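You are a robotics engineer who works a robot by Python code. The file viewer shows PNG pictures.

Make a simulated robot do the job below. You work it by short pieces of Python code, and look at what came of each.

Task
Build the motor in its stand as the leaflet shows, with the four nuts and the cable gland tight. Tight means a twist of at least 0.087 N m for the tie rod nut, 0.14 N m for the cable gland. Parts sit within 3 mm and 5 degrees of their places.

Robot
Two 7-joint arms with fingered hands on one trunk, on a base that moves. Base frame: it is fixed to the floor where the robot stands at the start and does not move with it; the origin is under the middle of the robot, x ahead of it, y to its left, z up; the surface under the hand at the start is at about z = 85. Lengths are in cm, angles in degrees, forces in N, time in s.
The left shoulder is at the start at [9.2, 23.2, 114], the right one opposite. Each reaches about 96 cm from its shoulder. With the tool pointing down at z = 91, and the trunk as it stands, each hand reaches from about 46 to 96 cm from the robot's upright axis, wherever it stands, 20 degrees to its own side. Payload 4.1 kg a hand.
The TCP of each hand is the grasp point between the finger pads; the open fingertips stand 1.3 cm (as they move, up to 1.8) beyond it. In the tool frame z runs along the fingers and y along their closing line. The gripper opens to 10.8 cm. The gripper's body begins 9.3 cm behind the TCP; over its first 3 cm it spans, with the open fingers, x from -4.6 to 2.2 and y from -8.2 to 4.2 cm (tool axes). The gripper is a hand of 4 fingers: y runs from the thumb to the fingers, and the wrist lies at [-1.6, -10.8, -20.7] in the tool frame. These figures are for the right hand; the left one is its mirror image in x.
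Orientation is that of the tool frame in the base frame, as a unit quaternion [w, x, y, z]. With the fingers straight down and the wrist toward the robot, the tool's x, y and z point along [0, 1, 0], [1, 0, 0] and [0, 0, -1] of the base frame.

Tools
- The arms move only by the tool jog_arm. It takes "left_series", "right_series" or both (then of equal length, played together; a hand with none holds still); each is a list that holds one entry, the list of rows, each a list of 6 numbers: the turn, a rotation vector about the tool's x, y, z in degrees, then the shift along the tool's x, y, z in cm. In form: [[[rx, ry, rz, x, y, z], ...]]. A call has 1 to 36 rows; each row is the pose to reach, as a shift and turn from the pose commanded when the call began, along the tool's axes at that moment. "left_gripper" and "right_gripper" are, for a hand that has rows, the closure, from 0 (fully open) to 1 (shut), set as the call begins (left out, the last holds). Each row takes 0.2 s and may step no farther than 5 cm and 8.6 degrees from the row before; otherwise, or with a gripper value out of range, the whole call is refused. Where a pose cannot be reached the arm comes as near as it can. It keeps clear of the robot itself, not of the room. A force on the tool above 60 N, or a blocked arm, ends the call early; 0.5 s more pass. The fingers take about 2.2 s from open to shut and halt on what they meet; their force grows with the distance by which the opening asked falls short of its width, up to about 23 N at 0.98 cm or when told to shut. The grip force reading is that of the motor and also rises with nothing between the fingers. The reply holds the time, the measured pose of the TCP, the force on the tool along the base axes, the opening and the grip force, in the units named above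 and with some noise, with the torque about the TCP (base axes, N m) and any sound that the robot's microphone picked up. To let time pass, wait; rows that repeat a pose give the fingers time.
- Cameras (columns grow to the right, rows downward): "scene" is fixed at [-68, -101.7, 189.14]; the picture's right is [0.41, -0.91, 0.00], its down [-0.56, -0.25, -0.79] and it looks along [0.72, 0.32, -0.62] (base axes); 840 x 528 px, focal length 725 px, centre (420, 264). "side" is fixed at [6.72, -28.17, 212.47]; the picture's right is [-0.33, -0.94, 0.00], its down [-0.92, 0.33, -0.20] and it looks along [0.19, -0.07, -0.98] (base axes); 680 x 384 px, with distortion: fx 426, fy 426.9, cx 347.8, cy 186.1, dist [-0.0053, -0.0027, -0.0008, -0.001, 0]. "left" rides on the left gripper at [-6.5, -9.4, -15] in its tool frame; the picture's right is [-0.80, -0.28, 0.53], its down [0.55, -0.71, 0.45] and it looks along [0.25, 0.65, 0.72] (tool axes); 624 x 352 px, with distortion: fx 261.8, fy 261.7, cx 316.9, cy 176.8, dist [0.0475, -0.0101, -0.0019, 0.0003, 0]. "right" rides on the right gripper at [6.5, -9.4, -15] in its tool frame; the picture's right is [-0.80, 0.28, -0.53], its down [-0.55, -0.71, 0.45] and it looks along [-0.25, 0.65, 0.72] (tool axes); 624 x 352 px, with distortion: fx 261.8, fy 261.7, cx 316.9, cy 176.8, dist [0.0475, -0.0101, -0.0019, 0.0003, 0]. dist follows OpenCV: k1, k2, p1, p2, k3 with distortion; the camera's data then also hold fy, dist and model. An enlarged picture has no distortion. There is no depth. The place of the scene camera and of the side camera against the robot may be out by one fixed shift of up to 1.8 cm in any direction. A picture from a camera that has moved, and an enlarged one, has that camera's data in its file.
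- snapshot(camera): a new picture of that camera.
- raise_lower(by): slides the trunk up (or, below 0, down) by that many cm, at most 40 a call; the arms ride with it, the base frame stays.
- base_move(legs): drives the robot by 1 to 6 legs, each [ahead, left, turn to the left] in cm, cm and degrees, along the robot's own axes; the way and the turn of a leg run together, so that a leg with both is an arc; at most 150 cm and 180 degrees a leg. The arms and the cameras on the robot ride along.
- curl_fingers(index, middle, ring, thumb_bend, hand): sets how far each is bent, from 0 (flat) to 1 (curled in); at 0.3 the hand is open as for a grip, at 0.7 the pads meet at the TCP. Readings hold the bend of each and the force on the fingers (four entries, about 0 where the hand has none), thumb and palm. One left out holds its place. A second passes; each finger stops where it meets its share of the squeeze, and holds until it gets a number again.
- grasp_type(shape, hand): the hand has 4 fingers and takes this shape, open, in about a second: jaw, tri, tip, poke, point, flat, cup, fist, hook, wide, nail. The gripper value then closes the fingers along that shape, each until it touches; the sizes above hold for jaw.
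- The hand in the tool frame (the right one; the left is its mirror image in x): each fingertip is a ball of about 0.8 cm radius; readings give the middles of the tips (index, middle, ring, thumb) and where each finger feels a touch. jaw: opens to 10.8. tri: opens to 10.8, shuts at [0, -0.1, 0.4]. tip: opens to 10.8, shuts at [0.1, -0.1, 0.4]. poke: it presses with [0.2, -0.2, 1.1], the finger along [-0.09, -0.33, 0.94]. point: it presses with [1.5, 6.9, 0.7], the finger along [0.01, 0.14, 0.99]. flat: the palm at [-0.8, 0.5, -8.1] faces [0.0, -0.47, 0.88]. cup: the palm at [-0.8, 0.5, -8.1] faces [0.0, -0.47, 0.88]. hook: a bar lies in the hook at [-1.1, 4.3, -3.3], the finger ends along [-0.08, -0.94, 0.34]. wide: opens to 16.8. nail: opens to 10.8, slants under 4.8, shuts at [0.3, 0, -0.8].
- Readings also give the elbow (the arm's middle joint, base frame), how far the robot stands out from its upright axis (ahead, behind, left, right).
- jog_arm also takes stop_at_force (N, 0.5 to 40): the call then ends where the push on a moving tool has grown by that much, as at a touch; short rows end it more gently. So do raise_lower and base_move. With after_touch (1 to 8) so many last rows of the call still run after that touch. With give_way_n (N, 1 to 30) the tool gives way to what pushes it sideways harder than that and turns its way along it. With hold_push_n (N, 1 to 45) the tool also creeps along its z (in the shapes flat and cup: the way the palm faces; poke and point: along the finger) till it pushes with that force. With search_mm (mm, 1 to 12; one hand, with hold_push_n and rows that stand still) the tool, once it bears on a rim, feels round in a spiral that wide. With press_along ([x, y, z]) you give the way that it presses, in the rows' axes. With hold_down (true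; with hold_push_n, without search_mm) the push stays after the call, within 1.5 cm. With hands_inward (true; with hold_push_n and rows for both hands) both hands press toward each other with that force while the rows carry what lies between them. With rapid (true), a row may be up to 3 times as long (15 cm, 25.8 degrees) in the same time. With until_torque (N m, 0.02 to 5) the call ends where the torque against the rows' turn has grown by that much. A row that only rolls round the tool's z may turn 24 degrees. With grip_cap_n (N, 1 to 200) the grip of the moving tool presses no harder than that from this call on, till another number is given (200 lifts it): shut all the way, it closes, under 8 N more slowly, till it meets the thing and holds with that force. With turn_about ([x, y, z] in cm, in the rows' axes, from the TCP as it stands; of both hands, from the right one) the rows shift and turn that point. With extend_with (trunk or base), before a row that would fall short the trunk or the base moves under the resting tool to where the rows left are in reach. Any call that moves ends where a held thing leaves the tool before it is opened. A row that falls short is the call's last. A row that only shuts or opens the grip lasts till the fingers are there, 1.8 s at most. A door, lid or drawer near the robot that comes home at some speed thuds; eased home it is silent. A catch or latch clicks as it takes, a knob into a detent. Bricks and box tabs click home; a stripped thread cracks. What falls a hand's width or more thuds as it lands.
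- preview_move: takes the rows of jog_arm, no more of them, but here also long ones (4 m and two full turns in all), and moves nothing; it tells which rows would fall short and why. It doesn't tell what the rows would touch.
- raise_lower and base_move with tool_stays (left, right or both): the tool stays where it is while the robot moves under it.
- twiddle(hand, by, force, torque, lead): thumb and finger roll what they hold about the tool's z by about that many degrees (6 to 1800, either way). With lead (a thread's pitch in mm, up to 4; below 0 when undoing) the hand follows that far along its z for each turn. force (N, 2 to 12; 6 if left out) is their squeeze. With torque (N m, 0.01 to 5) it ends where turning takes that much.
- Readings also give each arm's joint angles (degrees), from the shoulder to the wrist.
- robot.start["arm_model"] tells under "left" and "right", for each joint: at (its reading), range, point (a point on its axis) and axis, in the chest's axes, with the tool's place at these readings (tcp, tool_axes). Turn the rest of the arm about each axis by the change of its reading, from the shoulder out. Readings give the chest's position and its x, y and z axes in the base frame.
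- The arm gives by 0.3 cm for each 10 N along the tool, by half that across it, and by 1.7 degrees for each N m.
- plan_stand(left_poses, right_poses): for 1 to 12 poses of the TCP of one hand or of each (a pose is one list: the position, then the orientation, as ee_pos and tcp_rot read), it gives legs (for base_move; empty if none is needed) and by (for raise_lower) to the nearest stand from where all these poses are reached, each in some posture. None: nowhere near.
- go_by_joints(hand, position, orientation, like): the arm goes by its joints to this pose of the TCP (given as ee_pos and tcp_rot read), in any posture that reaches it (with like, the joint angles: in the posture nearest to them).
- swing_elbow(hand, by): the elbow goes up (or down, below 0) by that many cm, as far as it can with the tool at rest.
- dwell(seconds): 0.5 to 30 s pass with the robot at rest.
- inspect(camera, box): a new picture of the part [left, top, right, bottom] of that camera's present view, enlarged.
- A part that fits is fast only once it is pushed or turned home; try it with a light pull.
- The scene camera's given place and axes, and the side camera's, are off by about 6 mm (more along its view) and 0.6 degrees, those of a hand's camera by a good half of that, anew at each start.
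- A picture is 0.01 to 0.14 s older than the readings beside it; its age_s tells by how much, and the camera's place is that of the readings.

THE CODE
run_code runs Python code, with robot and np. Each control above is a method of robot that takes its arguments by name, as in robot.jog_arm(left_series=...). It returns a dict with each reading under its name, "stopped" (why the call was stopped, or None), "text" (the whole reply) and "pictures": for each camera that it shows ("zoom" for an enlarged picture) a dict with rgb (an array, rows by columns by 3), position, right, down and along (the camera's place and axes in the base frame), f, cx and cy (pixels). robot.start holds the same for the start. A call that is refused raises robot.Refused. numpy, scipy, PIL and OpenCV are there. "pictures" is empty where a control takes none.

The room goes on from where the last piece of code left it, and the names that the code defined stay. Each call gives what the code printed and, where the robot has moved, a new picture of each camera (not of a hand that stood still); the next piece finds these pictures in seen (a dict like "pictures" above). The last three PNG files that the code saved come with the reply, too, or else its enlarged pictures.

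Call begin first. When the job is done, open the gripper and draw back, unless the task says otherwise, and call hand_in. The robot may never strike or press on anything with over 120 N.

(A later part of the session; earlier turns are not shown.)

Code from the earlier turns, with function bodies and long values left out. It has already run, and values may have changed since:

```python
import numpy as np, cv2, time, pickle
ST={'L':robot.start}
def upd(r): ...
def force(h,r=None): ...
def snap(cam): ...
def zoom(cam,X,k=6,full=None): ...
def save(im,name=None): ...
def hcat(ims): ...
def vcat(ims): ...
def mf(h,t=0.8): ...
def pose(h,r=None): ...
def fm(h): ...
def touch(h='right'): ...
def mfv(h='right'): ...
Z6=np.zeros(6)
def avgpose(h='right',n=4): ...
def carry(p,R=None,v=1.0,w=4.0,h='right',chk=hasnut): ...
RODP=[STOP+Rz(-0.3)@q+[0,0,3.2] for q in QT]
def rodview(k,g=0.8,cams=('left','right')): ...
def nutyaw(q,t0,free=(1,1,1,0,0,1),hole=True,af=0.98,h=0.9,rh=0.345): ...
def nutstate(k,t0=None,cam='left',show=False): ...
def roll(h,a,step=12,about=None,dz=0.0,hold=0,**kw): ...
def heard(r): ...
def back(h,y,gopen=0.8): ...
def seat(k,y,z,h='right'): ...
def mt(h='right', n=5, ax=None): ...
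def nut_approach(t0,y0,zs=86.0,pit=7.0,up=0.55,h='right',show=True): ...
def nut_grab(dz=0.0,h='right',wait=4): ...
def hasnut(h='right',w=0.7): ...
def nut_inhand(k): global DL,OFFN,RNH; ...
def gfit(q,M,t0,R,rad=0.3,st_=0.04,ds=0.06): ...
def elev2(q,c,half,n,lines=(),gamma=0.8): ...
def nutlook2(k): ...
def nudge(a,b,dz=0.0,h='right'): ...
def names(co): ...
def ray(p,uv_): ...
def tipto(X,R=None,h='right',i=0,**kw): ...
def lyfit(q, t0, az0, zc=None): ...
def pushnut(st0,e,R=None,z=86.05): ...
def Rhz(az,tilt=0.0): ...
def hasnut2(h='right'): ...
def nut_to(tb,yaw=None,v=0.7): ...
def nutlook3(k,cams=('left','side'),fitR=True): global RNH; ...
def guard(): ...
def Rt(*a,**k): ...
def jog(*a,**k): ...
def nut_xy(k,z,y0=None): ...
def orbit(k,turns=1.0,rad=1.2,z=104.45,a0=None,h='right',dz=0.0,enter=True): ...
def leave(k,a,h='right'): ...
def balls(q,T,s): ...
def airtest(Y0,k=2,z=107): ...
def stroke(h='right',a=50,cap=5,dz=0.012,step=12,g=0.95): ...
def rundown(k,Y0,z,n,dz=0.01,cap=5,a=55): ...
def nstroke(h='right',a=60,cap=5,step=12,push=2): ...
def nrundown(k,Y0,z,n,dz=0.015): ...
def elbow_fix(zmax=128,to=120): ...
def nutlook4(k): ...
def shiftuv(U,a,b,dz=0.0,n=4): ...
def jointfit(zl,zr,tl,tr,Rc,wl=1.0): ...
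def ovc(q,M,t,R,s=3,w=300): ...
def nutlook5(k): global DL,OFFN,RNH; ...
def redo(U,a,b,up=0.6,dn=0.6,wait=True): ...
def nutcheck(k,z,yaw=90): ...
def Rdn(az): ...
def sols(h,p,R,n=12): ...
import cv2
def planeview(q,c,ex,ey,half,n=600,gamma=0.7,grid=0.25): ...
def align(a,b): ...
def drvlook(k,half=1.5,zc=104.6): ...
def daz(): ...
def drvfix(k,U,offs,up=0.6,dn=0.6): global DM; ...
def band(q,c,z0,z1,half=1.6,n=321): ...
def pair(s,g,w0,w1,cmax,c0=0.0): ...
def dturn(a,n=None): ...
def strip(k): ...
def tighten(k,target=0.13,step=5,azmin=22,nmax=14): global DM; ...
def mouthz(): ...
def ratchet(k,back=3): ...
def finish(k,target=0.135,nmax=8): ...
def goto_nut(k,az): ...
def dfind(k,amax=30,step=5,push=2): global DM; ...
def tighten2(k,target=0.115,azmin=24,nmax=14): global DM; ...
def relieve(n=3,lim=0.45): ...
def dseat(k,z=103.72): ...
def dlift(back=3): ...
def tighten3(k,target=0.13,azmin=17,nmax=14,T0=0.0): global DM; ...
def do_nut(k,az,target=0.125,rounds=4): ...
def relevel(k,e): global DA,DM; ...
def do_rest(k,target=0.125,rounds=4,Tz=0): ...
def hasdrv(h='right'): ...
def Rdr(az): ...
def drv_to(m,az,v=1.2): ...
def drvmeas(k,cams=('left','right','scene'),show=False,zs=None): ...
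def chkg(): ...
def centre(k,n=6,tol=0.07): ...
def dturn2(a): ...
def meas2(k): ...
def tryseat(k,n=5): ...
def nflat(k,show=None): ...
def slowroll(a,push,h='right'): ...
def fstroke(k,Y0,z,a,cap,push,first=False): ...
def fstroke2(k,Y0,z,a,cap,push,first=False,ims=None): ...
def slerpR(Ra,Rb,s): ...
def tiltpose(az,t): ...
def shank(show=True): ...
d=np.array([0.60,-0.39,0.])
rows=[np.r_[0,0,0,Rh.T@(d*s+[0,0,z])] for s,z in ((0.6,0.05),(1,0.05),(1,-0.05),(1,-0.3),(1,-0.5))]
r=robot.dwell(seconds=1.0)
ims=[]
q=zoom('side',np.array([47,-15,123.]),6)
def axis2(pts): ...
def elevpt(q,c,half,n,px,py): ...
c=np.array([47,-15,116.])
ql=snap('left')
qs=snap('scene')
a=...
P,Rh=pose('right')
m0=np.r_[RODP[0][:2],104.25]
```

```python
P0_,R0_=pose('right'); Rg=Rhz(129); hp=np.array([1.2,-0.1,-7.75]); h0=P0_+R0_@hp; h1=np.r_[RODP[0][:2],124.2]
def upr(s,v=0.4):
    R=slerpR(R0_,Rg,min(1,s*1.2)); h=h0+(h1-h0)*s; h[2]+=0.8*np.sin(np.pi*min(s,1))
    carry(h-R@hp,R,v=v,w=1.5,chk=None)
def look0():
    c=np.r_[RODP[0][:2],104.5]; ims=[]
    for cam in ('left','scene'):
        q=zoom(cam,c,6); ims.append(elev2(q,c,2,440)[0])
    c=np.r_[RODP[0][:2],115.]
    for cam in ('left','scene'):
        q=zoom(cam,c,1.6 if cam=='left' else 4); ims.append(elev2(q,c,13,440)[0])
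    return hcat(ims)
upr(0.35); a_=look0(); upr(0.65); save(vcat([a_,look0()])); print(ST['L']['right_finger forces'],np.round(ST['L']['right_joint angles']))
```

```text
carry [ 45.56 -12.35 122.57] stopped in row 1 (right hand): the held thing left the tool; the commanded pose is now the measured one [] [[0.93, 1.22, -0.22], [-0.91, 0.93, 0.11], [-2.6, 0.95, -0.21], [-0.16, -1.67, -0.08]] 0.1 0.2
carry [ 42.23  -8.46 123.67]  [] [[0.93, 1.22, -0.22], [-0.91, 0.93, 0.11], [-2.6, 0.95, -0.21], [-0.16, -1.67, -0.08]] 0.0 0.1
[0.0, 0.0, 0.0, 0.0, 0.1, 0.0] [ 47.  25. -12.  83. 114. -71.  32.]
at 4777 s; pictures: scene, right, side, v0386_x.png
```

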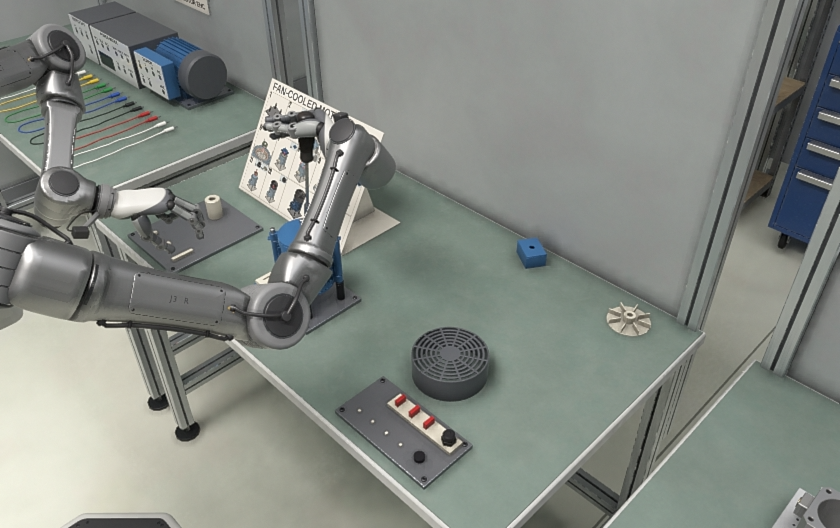

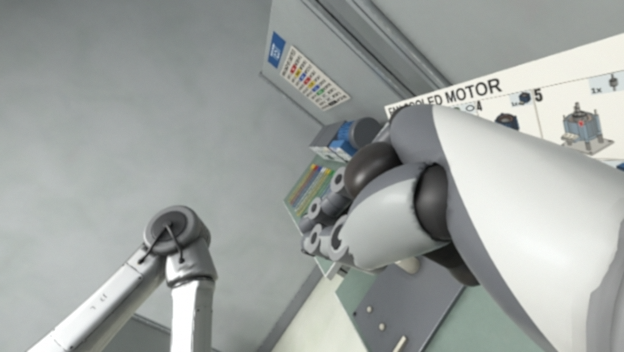

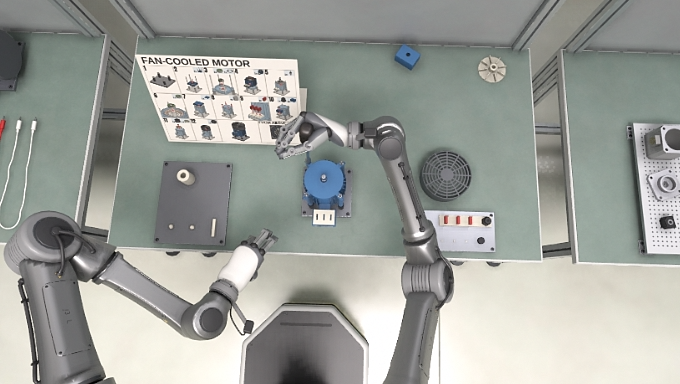

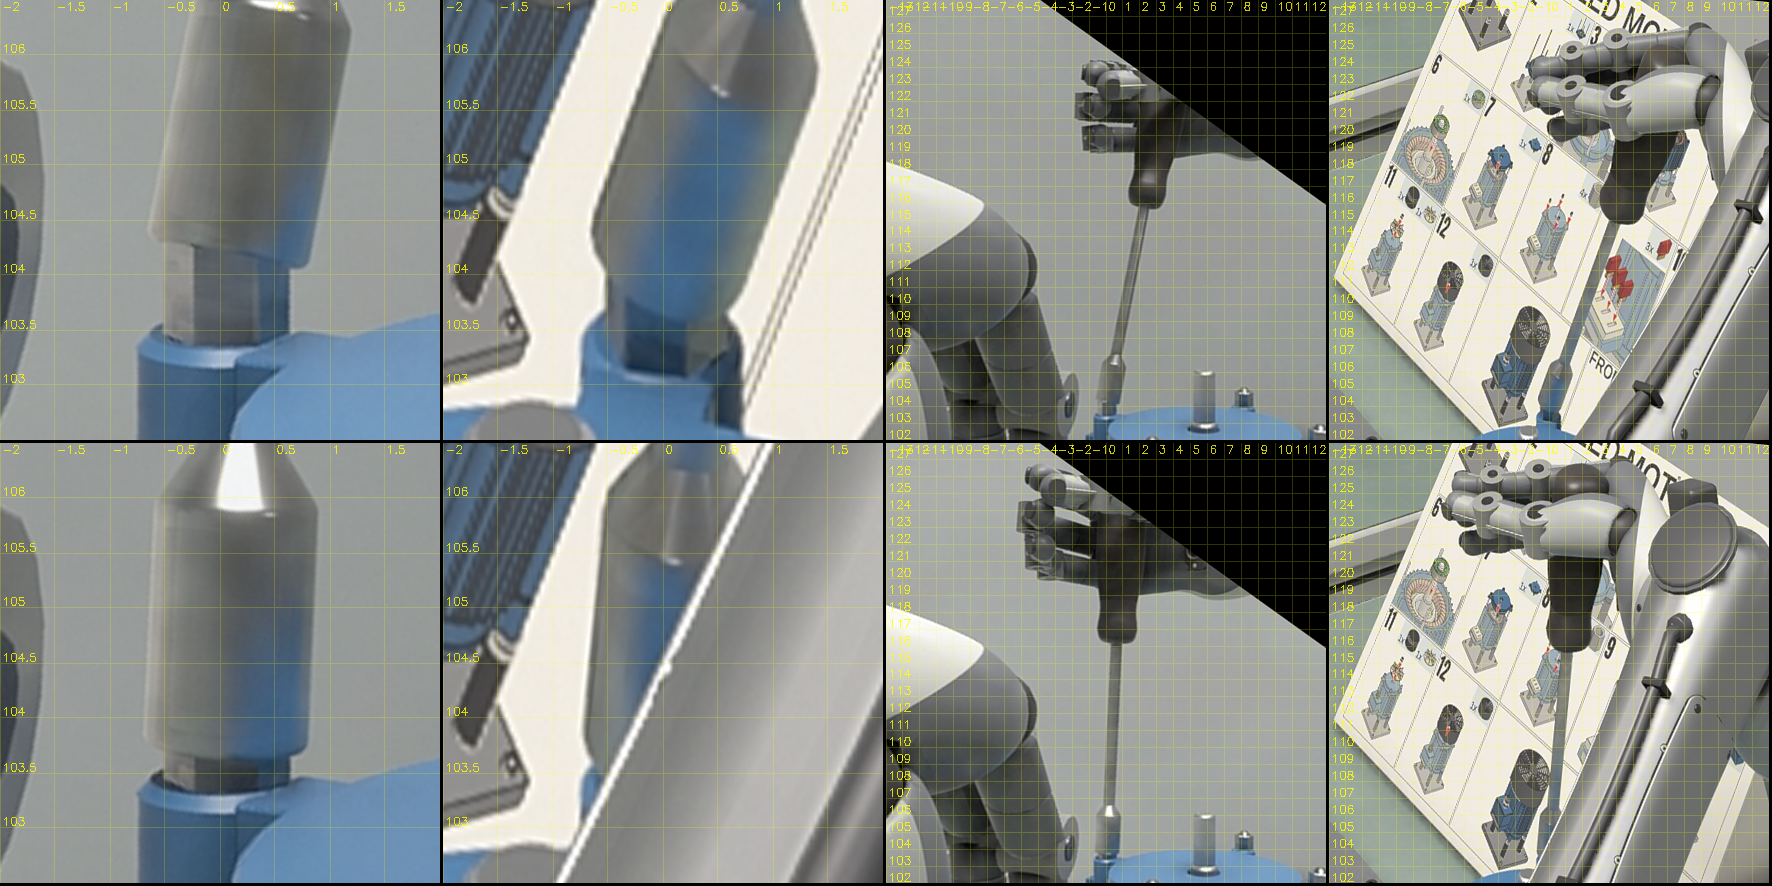

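```python
def stand_axis(show=True,cams=('left','scene')):
    U=[];sl=[];ims=[]
    for cam in cams:
        q=zoom(cam,np.r_[RODP[0][:2],111.],2.5 if cam!='scene' else 6); o=[]
        for z0 in (108.,114.5):
            s,g,u=band(q,np.r_[RODP[0][:2],z0],z0-0.3,z0+0.3); a=pair(s,g,0.6,0.8,1.2); o.append(a[0]); print(cam,np.round(a,2))
        U.append(u[:2]); sl.append((o[1]-o[0])/6.5); ims.append(elev2(q,np.r_[RODP[0][:2],111.],8,640)[0])
    t=np.linalg.solve(np.array(U),np.array(sl)); print('lean deg',np.round(np.degrees(t),2))
    if show: save(hcat(ims))
    return t
t=stand_axis()
P,Rh=pose('right'); a=np.r_[t,1]; a/=np.linalg.norm(a); m0=np.r_[RODP[0][:2],103.7]
for L in (16,18,20,22): print(L,np.round(m0+L*a,2),np.round(Rh.T@(m0+L*a-P),2))
q=zoom('side',np.array([46,-13,124.]),6); save(q['rgb'])
```

```text
left [0.25 0.68 9.08]
left [ 0.54  0.67 13.32]
scene [ 0.35  0.78 16.73]
scene [ 0.98  0.71 21.93]
lean deg [ 4.11 -3.75]
16 [ 46.39 -13.53 119.63] [-4.26 -0.03 -6.42]
18 [ 46.53 -13.66 121.62] [-2.28  0.03 -6.68]
20 [ 46.68 -13.79 123.61] [-0.3   0.09 -6.94]
22 [ 46.82 -13.92 125.6 ] [ 1.68  0.14 -7.2 ]
at 4780 s; pictures: v0387_x.png, v0388_x.png
```

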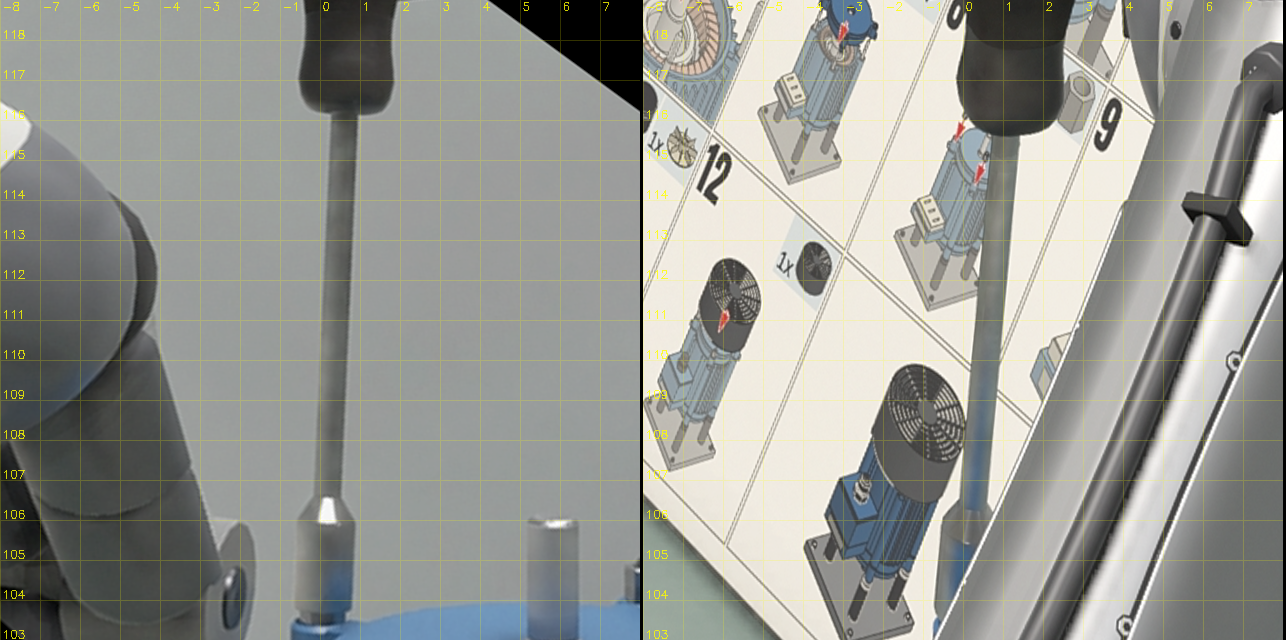

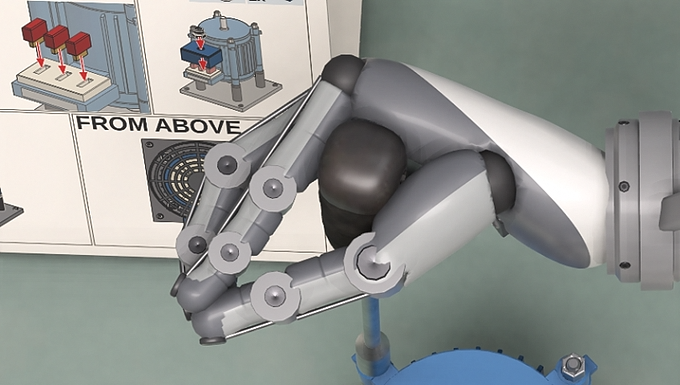

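```python
hp=np.array([0,0.05,-7.0]); Rg=Rhz(129)
carry(np.r_[RODP[0][:2]+[0.2,-0.2],123.2]-Rg@hp,Rg,v=0.25,w=1,chk=None)
print(ST['L']['right_finger forces'],mfv('right'))
def curl(h='right',**k):
    r=robot.curl_fingers(hand=h,**k); upd(r); print('bend',r[h+'_bend'],'ff',r[h+'_finger forces'],'tips',r[h+'_fingertips'],'F',np.round(force(h),1),r['stopped'] or '',heard(r)); return r
curl(thumb_bend=0.5)
curl(index=0.8,middle=0.8,ring=0.8)
q=zoom('side',np.array([45,-12,124.]),6); save(hcat([q['rgb'],cv2.resize(look0(),(1536,384))[:, :1152]]))
```

```text
carry [ 40.86  -7.39 123.24]  [] [[0.93, 1.22, -0.22], [-0.91, 0.93, 0.11], [-2.6, 0.95, -0.21], [-0.16, -1.67, -0.08]] 0.1 0.0
[0.1, 0.1, 0.0, 0.0, 0.0, 0.0] [ 0.361  0.064 -0.06 ]
bend [0.71, 0.71, 0.71, 0.66] ff [0.1, 0.0, 0.0, 0.0, 0.0, 0.0] tips [[0.78, 0.21, 0.33], [-0.92, 0.21, 0.4], [-2.75, 0.44, -0.06], [-0.15, -2.13, 0.48]] F [-0.5 -0.9 -0.9]  []
bend [0.71, 0.73, 0.73, 0.52] ff [0.0, 0.0, 0.0, 0.0, 0.0, 0.1] tips [[0.86, 0.42, 0.19], [-1.03, -0.2, -0.02], [-2.77, -0.25, -0.41], [-0.4, -3.79, 0.46]] F [-0.5 -0.8 -0.9]  []
at 4788 s; pictures: scene, right, side, v0389_x.png
```

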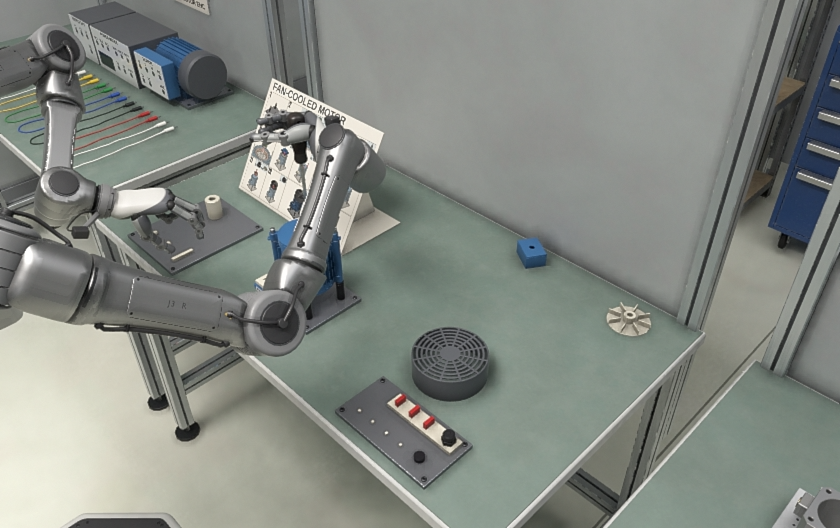

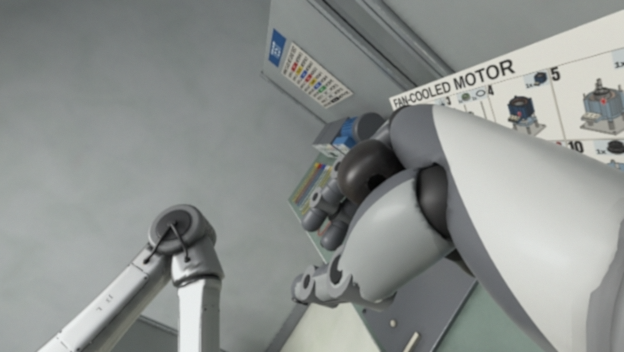

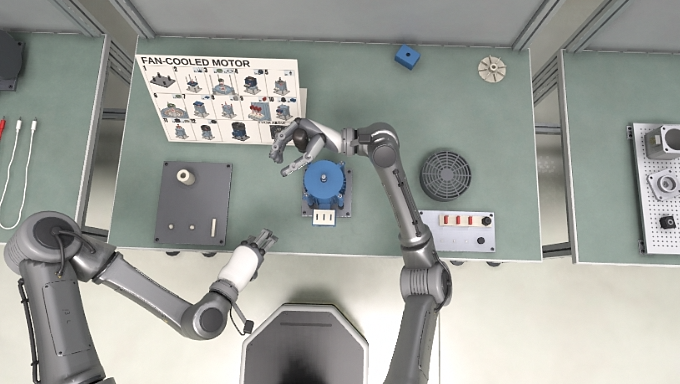

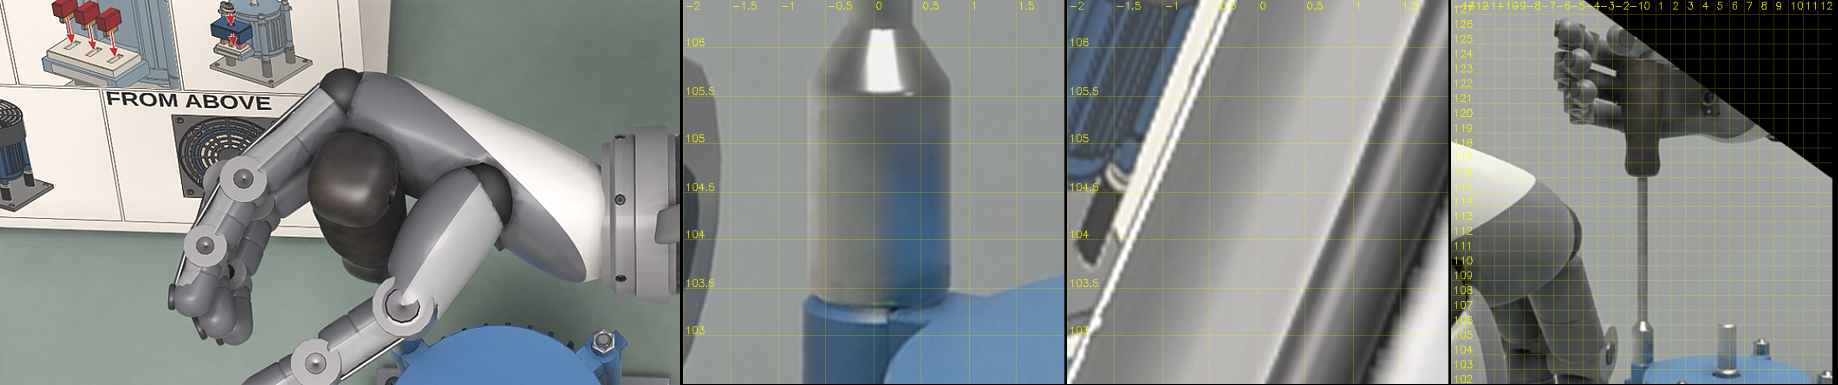

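```python
r=jog('right',[Z6],ok=True,grip_cap_n=9); print(r['right_bend'])
curl(index=0.8,middle=0.8,ring=0.8,thumb_bend=0.45)
mf('right',0.5); print(mfv('right'),ST['L']['right_bend'],ST['L']['right_fingertips'],ST['L']['right_finger forces'],touch('right'))
q=zoom('side',np.array([45,-12,124.]),6); save(hcat([q['rgb'],cv2.resize(look0(),(1536,384))[:, :1152]]))
```

```text
!! restored curl
[0.73, 0.75, 0.75, 0.55]
Traceback (most recent call last):
  File "code460", line 2, in <module>
    curl(index=0.8,middle=0.8,ring=0.8,thumb_bend=0.45)
    ~~~~^^^^^^^^^^^^^^^^^^^^^^^^^^^^^^^^^^^^^^^^^^^^^^^
TypeError: curl() missing 1 required positional argument: 'h'
at 4789 s; pictures: scene, right, side
```

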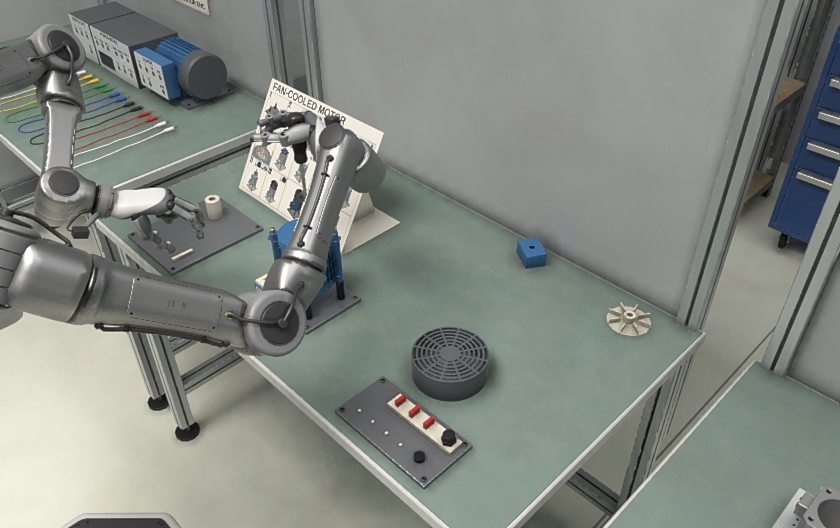

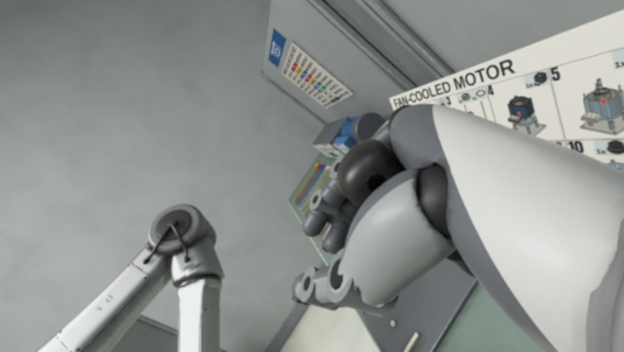

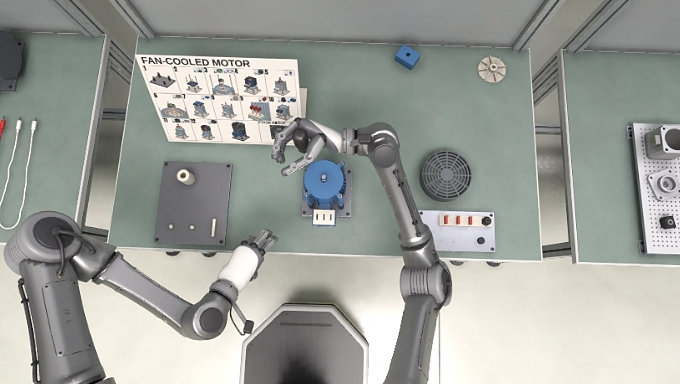

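```python
def crl(h='right',**k):
    r=robot.curl_fingers(hand=h,**k); upd(r); print('bend',r[h+'_bend'],'ff',r[h+'_finger forces'],'tips',r[h+'_fingertips'],'F',np.round(force(h),1),r['stopped'] or '',heard(r)); return r
def toplook():
    q=zoom('side',np.array([45,-12,124.]),6); save(hcat([q['rgb'],cv2.resize(look0(),(1536,384))[:, :1152]]))
crl(index=0.8,middle=0.8,ring=0.8,thumb_bend=0.45)
mf('right',0.5); print(mfv('right'),ST['L']['right_bend'],ST['L']['right_fingertips'],ST['L']['right_finger forces'],touch('right'))
toplook()
```

```text
bend [0.75, 0.78, 0.78, 0.49] ff [0.0, 0.1, 0.0, 0.0, 0.0, 0.0] tips [[0.55, -0.52, -0.43], [-1.12, -0.88, -1.27], [-2.72, -0.97, -1.42], [-0.43, -4.49, 0.45]] F [0.5 0.1 0.1]  []
[ 0.074  0.114 -0.02 ] [0.76, 0.79, 0.79, 0.49] [[0.57, -0.69, -0.55], [-1.1, -0.93, -1.51], [-2.7, -1.1, -1.71], [-0.43, -4.49, 0.45]] [0.0, 0.0, 0.0, 0.0, 0.0, 0.0] [[0.93, 1.22, -0.22], [-0.91, 0.93, 0.11], [-2.6, 0.95, -0.21], [-0.16, -1.67, -0.08]]
at 4791 s; pictures: scene, side, v0390_x.png
```

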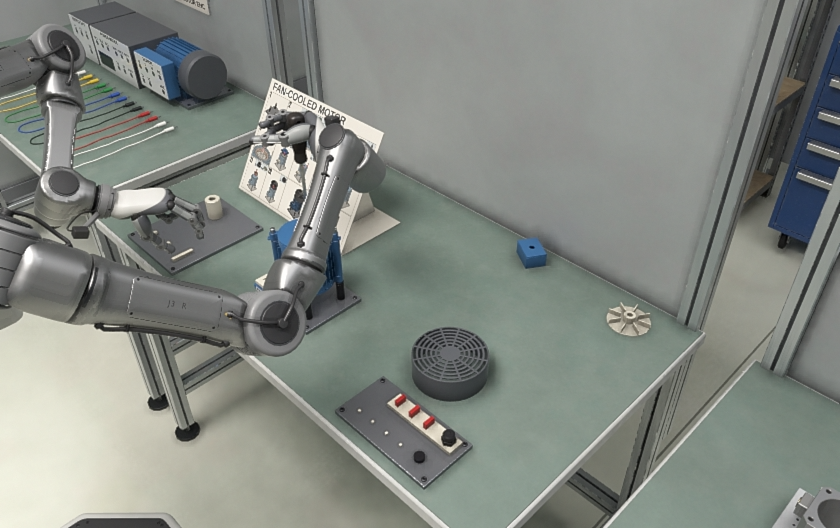

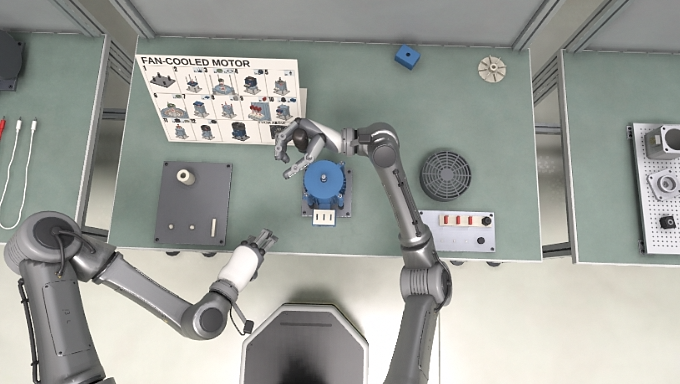

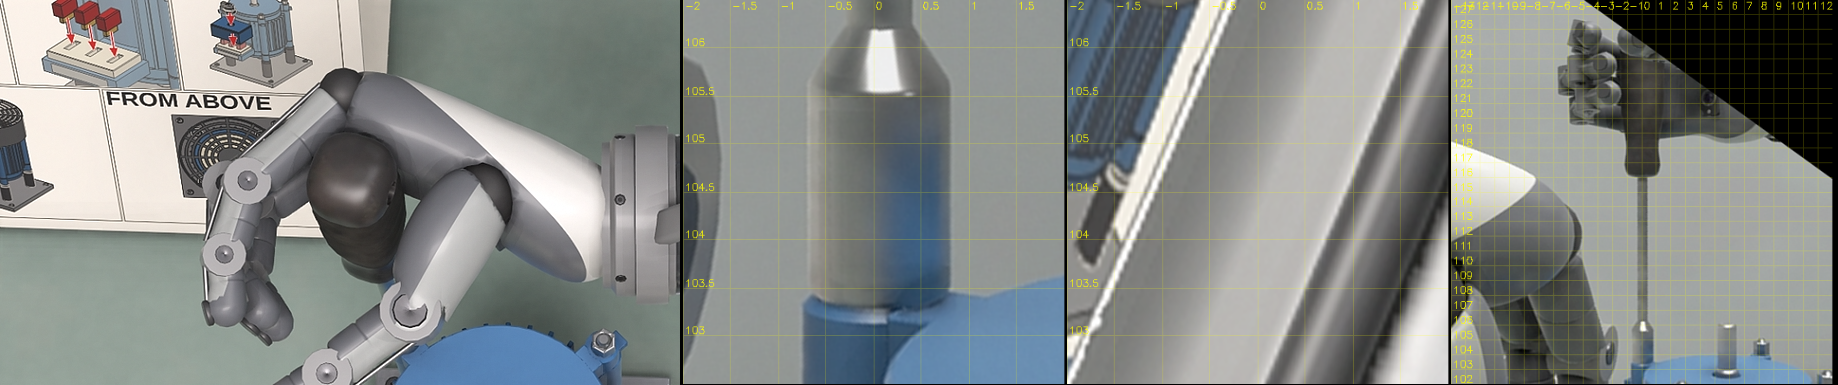

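```python
crl(index=0.88,middle=0.88,ring=0.88,thumb_bend=0.4)
mf('right',1.0); print(mfv('right'),ST['L']['right_bend'],ST['L']['right_fingertips'],ST['L']['right_finger forces'],touch('right'))
toplook()
```

```text
bend [0.79, 0.84, 0.83, 0.2] ff [0.0, 0.0, 0.0, 0.1, 0.0, 0.0] tips [[0.41, -1.22, -1.15], [-1.07, -1.56, -2.61], [-2.64, -1.85, -2.94], [-0.67, -5.52, 0.18]] F [-0.2  0.2  0.8]  []
[-0.137 -0.202 -0.07 ] [0.8, 0.86, 0.85, 0.15] [[0.37, -1.41, -1.46], [-1.08, -1.54, -3.27], [-2.69, -1.93, -3.37], [-0.87, -6.57, 0.04]] [0.0, 0.0, 0.1, 0.0, 0.0, 0.0] [[0.93, 1.22, -0.22], [-0.91, 0.93, 0.11], [-2.6, 0.95, -0.21], [-0.16, -1.67, -0.08]]
at 4793 s; pictures: scene, right, side, v0391_x.png
```

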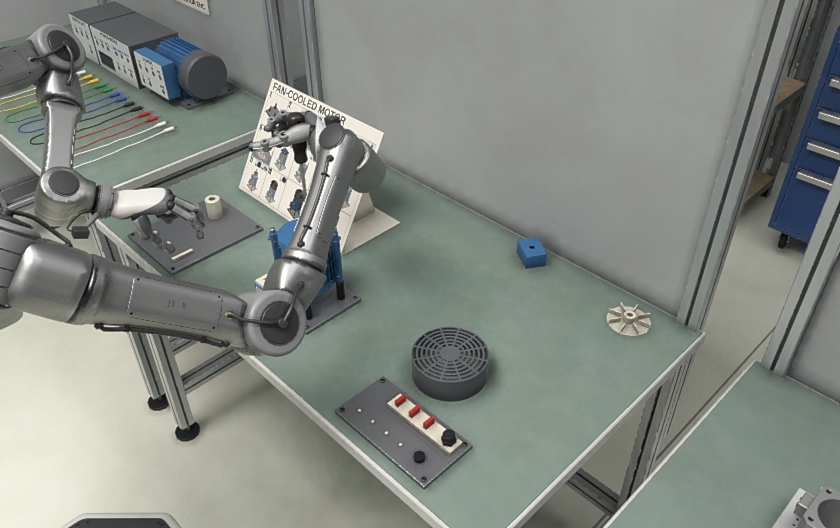

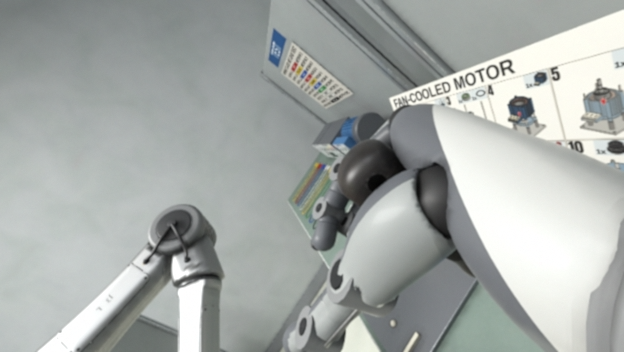

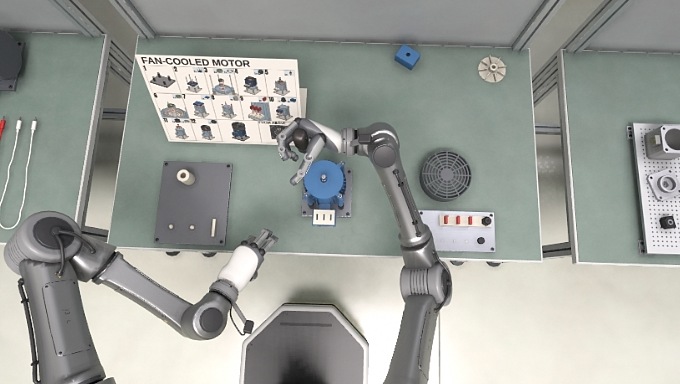

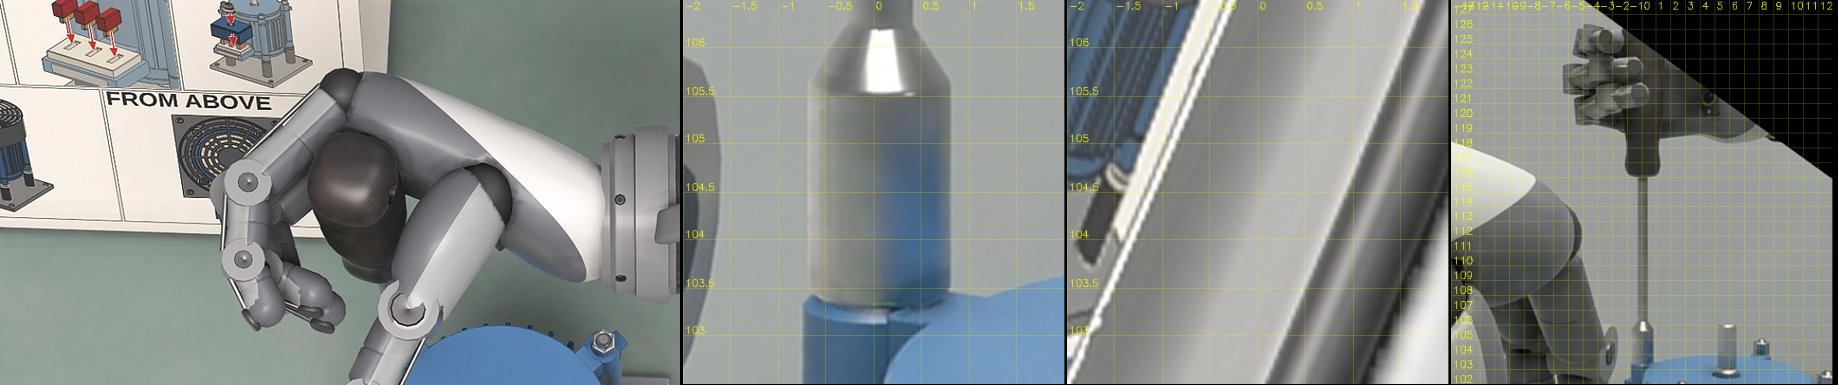

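```python
crl(index=1,middle=1,ring=1)
for i in range(3):
    mf('right',0.7); print(np.round(mfv('right'),1),ST['L']['right_bend'],ST['L']['right_fingertips'][:3],ST['L']['right_finger forces'])
print(touch('right'), mt('right',2,ax=RODP[0][:2]))
toplook()
```

```text
bend [0.84, 0.93, 0.91, 0.14] ff [0.0, 0.1, 0.0, 0.0, 0.0, 0.1] tips [[0.35, -1.93, -2.48], [-1.07, -1.92, -4.7], [-2.51, -2.39, -4.97], [-0.87, -6.57, 0.04]] F [ 0.7 -0.1  0.1]  []
[0.3 0.2 0.2] [0.85, 0.94, 0.93, 0.14] [[0.33, -1.97, -2.89], [-1.13, -1.69, -5.08], [-2.52, -2.26, -5.38]] [0.0, 0.0, 0.1, 0.0, 0.0, 0.0]
[-0.1 -0.2 -0.2] [0.87, 0.95, 0.94, 0.14] [[0.36, -1.87, -3.4], [-1.0, -1.64, -5.44], [-2.57, -1.94, -5.67]] [0.0, 2.0, 0.3, 0.0, 0.1, 1.7]
[ 0.2  0.5 -0. ] [0.89, 0.96, 0.95, 0.14] [[0.38, -1.8, -3.71], [-1.0, -1.64, -5.44], [-2.53, -1.87, -5.97]] [0.0, 1.8, 1.8, 0.1, 0.0, 2.5]
[None, [-1.08, -1.24, -5.91], [-2.47, -1.26, -6.06], None] (array([ 0.035,  0.039, -0.014]), array([ 0.096,  0.197, -0.06 ]), np.float64(0.013162250515320481))
at 4797 s; pictures: scene, right, side, v0392_x.png
```

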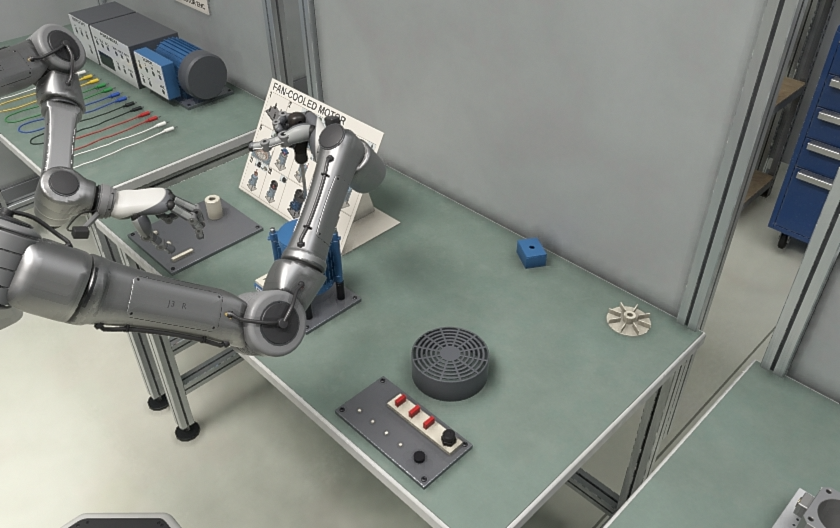

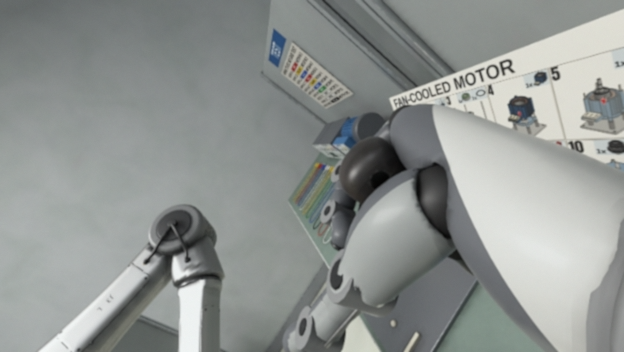

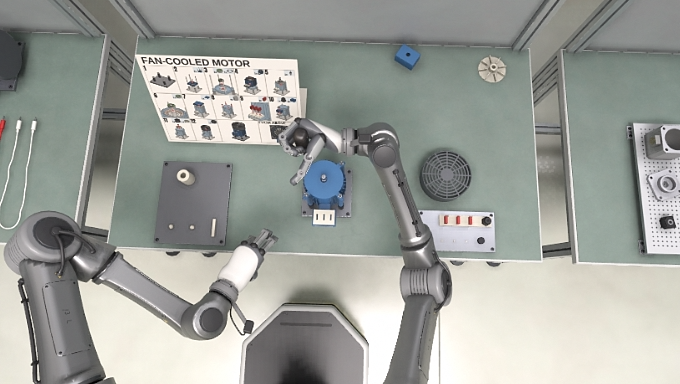

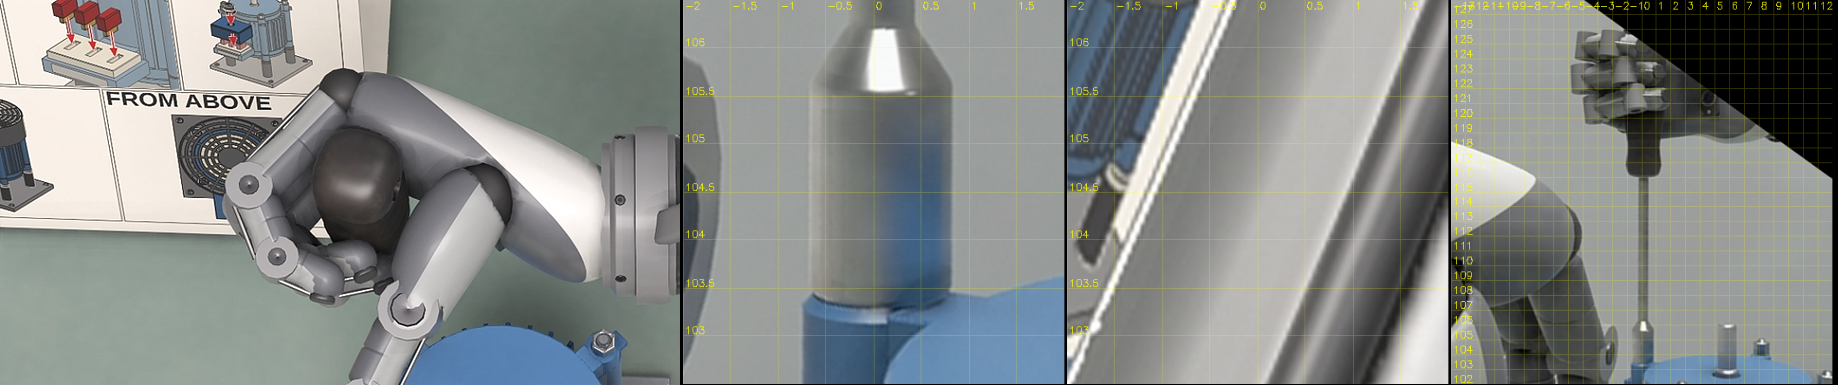

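```python
r=jog('right',[Z6],ok=True,grip_cap_n=30)
crl(index=1,middle=1,ring=1)
for i in range(3):
    mf('right',1.0); print(np.round(mfv('right'),1),ST['L']['right_bend'],ST['L']['right_fingertips'][:3],ST['L']['right_finger forces'],ST['L']['right_grip_force'])
print(touch('right'), mt('right',3,ax=RODP[0][:2]))
toplook()
```

```text
bend [0.96, 0.96, 0.96, 0.14] ff [0.0, 5.3, 4.8, 0.0, 0.0, 7.0] tips [[0.41, -1.33, -5.48], [-1.0, -1.37, -5.49], [-2.66, -1.81, -6.08], [-0.72, -5.86, 0.1]] F [-0.5 -0.2  0.5]  []
[-0.5 -0.1  0.1] [0.96, 0.96, 0.96, 0.14] [[0.6, -1.22, -5.53], [-1.0, -1.37, -5.49], [-2.66, -1.81, -6.08]] [0.1, 5.3, 4.8, 0.0, 0.0, 7.0] 7.7
[-0.4  0.   0.4] [0.96, 0.96, 0.96, 0.14] [[0.6, -1.22, -5.53], [-1.0, -1.37, -5.49], [-2.66, -1.81, -6.08]] [0.0, 5.3, 4.9, 0.0, 0.1, 7.1] 7.8
[-0.7 -0.   0.3] [0.96, 0.96, 0.96, 0.14] [[0.6, -1.22, -5.53], [-1.0, -1.37, -5.49], [-2.66, -1.81, -6.08]] [0.0, 5.2, 4.8, 0.0, 0.0, 7.0] 8.3
[None, [-1.05, -1.18, -5.86], [-2.54, -1.24, -6.13], None] (array([0.036, 0.086, 0.018]), array([-0.59 , -0.026,  0.33 ]), np.float64(0.012221068959005451))
at 4804 s; pictures: scene, right, side, v0393_x.png
```

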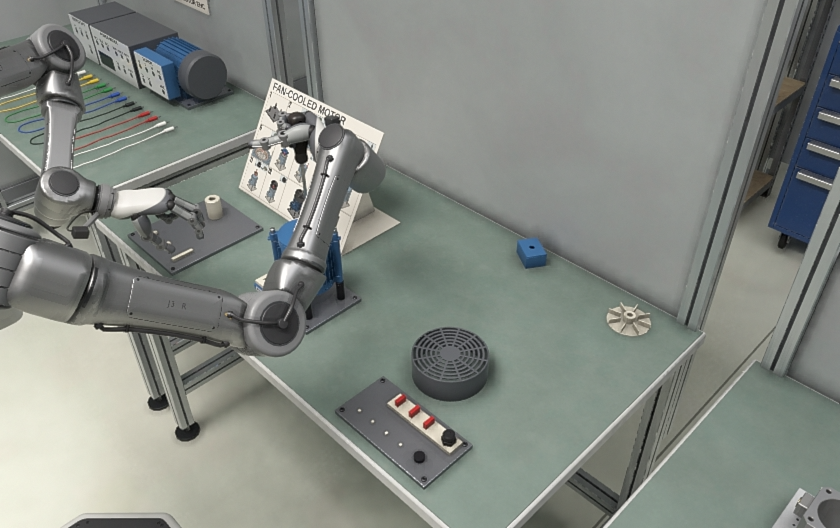

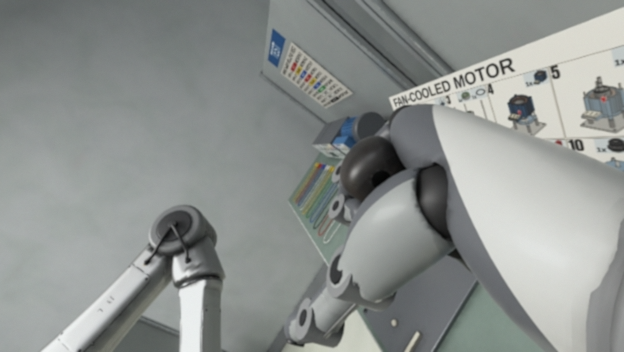

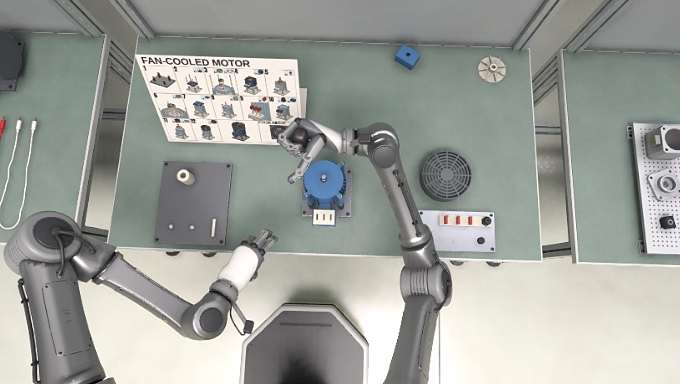

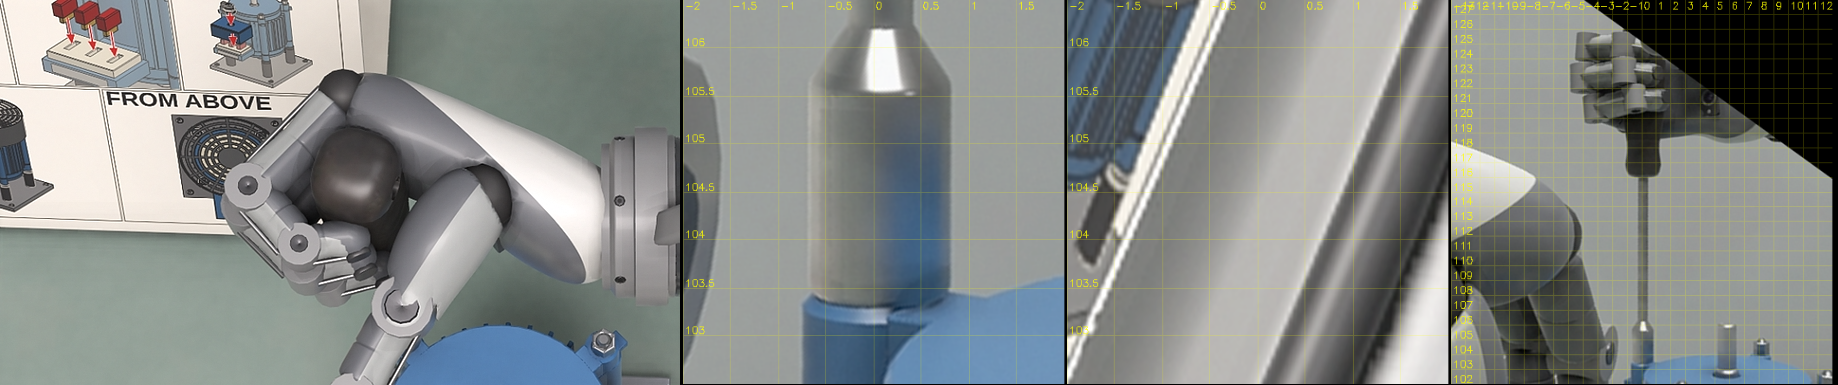

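```python
P,Rh=avgpose('right',2); DM=Rh.T@(np.r_[RODP[0][:2],103.45]-P); DA=np.array([1.,0,0]); print(DM)
def hasdrv(h='right'):
    f=ST['L'][h+'_finger forces']; return f[1]+f[2]+f[0]>5
def hview():
    q=snap('right'); return cv2.resize(q['rgb'][120:220,320:420],(300,300),interpolation=cv2.INTER_CUBIC)
def wturn(steps):
    ims=[hview()]
    for s in steps:
        r=dturn2(s); T,F,sd=mt('right',6,ax=RODP[0][:2]); ims.append(hview())
        print('az %.1f Tz %.3f (sd %.3f)'%(daz(),T[2],sd),'Txy',np.round(T[:2],2),'F',np.round(F,1),'z %.2f'%mouthz(),ST['L']['right_finger forces'],r['stopped'] or '',heard(r))
        if heard(r) or r['stopped'] or T[2]>0.135: break
        if np.linalg.norm(T[:2])>0.13: relieve(1)
    save(hcat(ims))
relieve(2)
wturn([12,12,12])
```

```text
[-19.83    0.36   -6.714]
relieve [-0.45 -0.08]
relieve [-0.38 -0.39]
az 117.0 Tz 0.067 (sd 0.028) Txy [0.03 0.09] F [-0.6  0.2  0.4] z 103.52 [0.1, 5.1, 5.3, 0.1, 0.0, 6.8]  []
az 104.9 Tz 0.034 (sd 0.016) Txy [0.15 0.14] F [-1.1  0.6  5.4] z 103.69 [18.3, 3.5, 3.1, 0.1, 0.0, 11.4]  []
relieve [-0.8  -0.26]
az 94.4 Tz 0.016 (sd 0.028) Txy [ 0.06 -0.03] F [-0.1  0.3  0.8] z 103.66 [11.9, 2.3, 4.6, 0.0, 0.1, 6.7] stopped in row 8 (right hand): the held thing left the tool; the commanded pose is now the measured one []
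at 4825 s; pictures: scene, right, side, v0394_x.png
```

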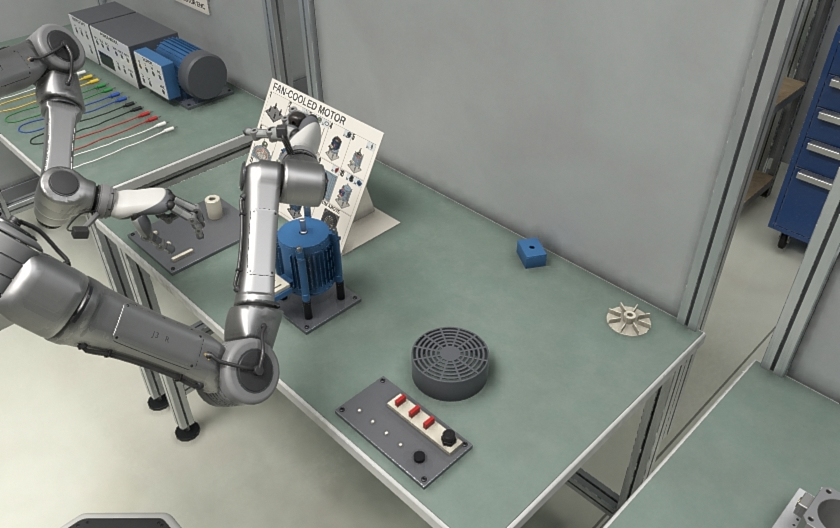

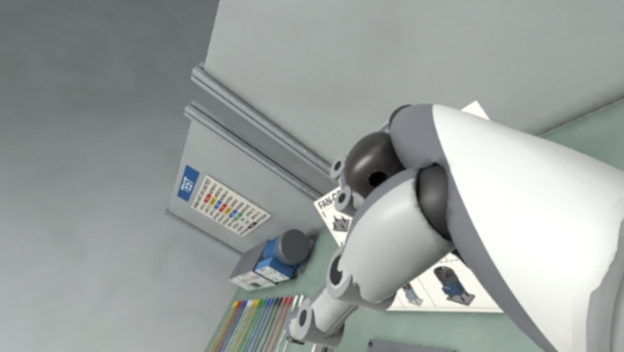

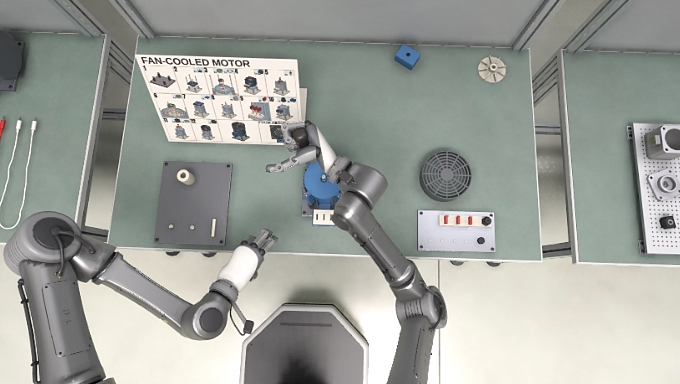

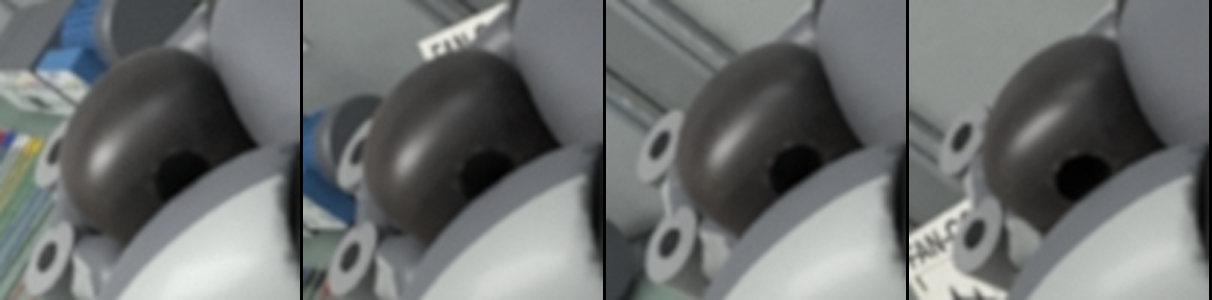

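```python
mf('right',0.5); print(ST['L']['right_bend'],ST['L']['right_fingertips'],ST['L']['right_finger forces'],touch('right'),ST['L']['right_grip_force'])
print(mt('right',4,ax=RODP[0][:2])); toplook(); t=stand_axis()
```

```text
[0.99, 0.96, 0.96, 0.16] [[0.52, -0.29, -6.09], [-1.19, -0.86, -5.58], [-2.65, -1.44, -6.06], [-0.69, -5.76, 0.09]] [11.8, 2.3, 4.5, 0.1, 0.0, 6.6] [[0.29, -0.5, -6.06], [-1.2, -0.8, -5.8], [-3.07, 1.99, -6.84], None] 12.6
(array([ 0.074, -0.032,  0.008]), array([-0.04 ,  0.194,  1.205]), np.float64(0.024800120911368094))
left [0.12 0.69 9.49]
left [ 0.14  0.7  12.61]
scene [0.79 0.78 0.23]
scene [-1.01  0.67  0.52]
lean deg [-16.34   4.1 ]
at 4828 s; pictures: scene, side, v0395_x.png, v0396_x.png
```

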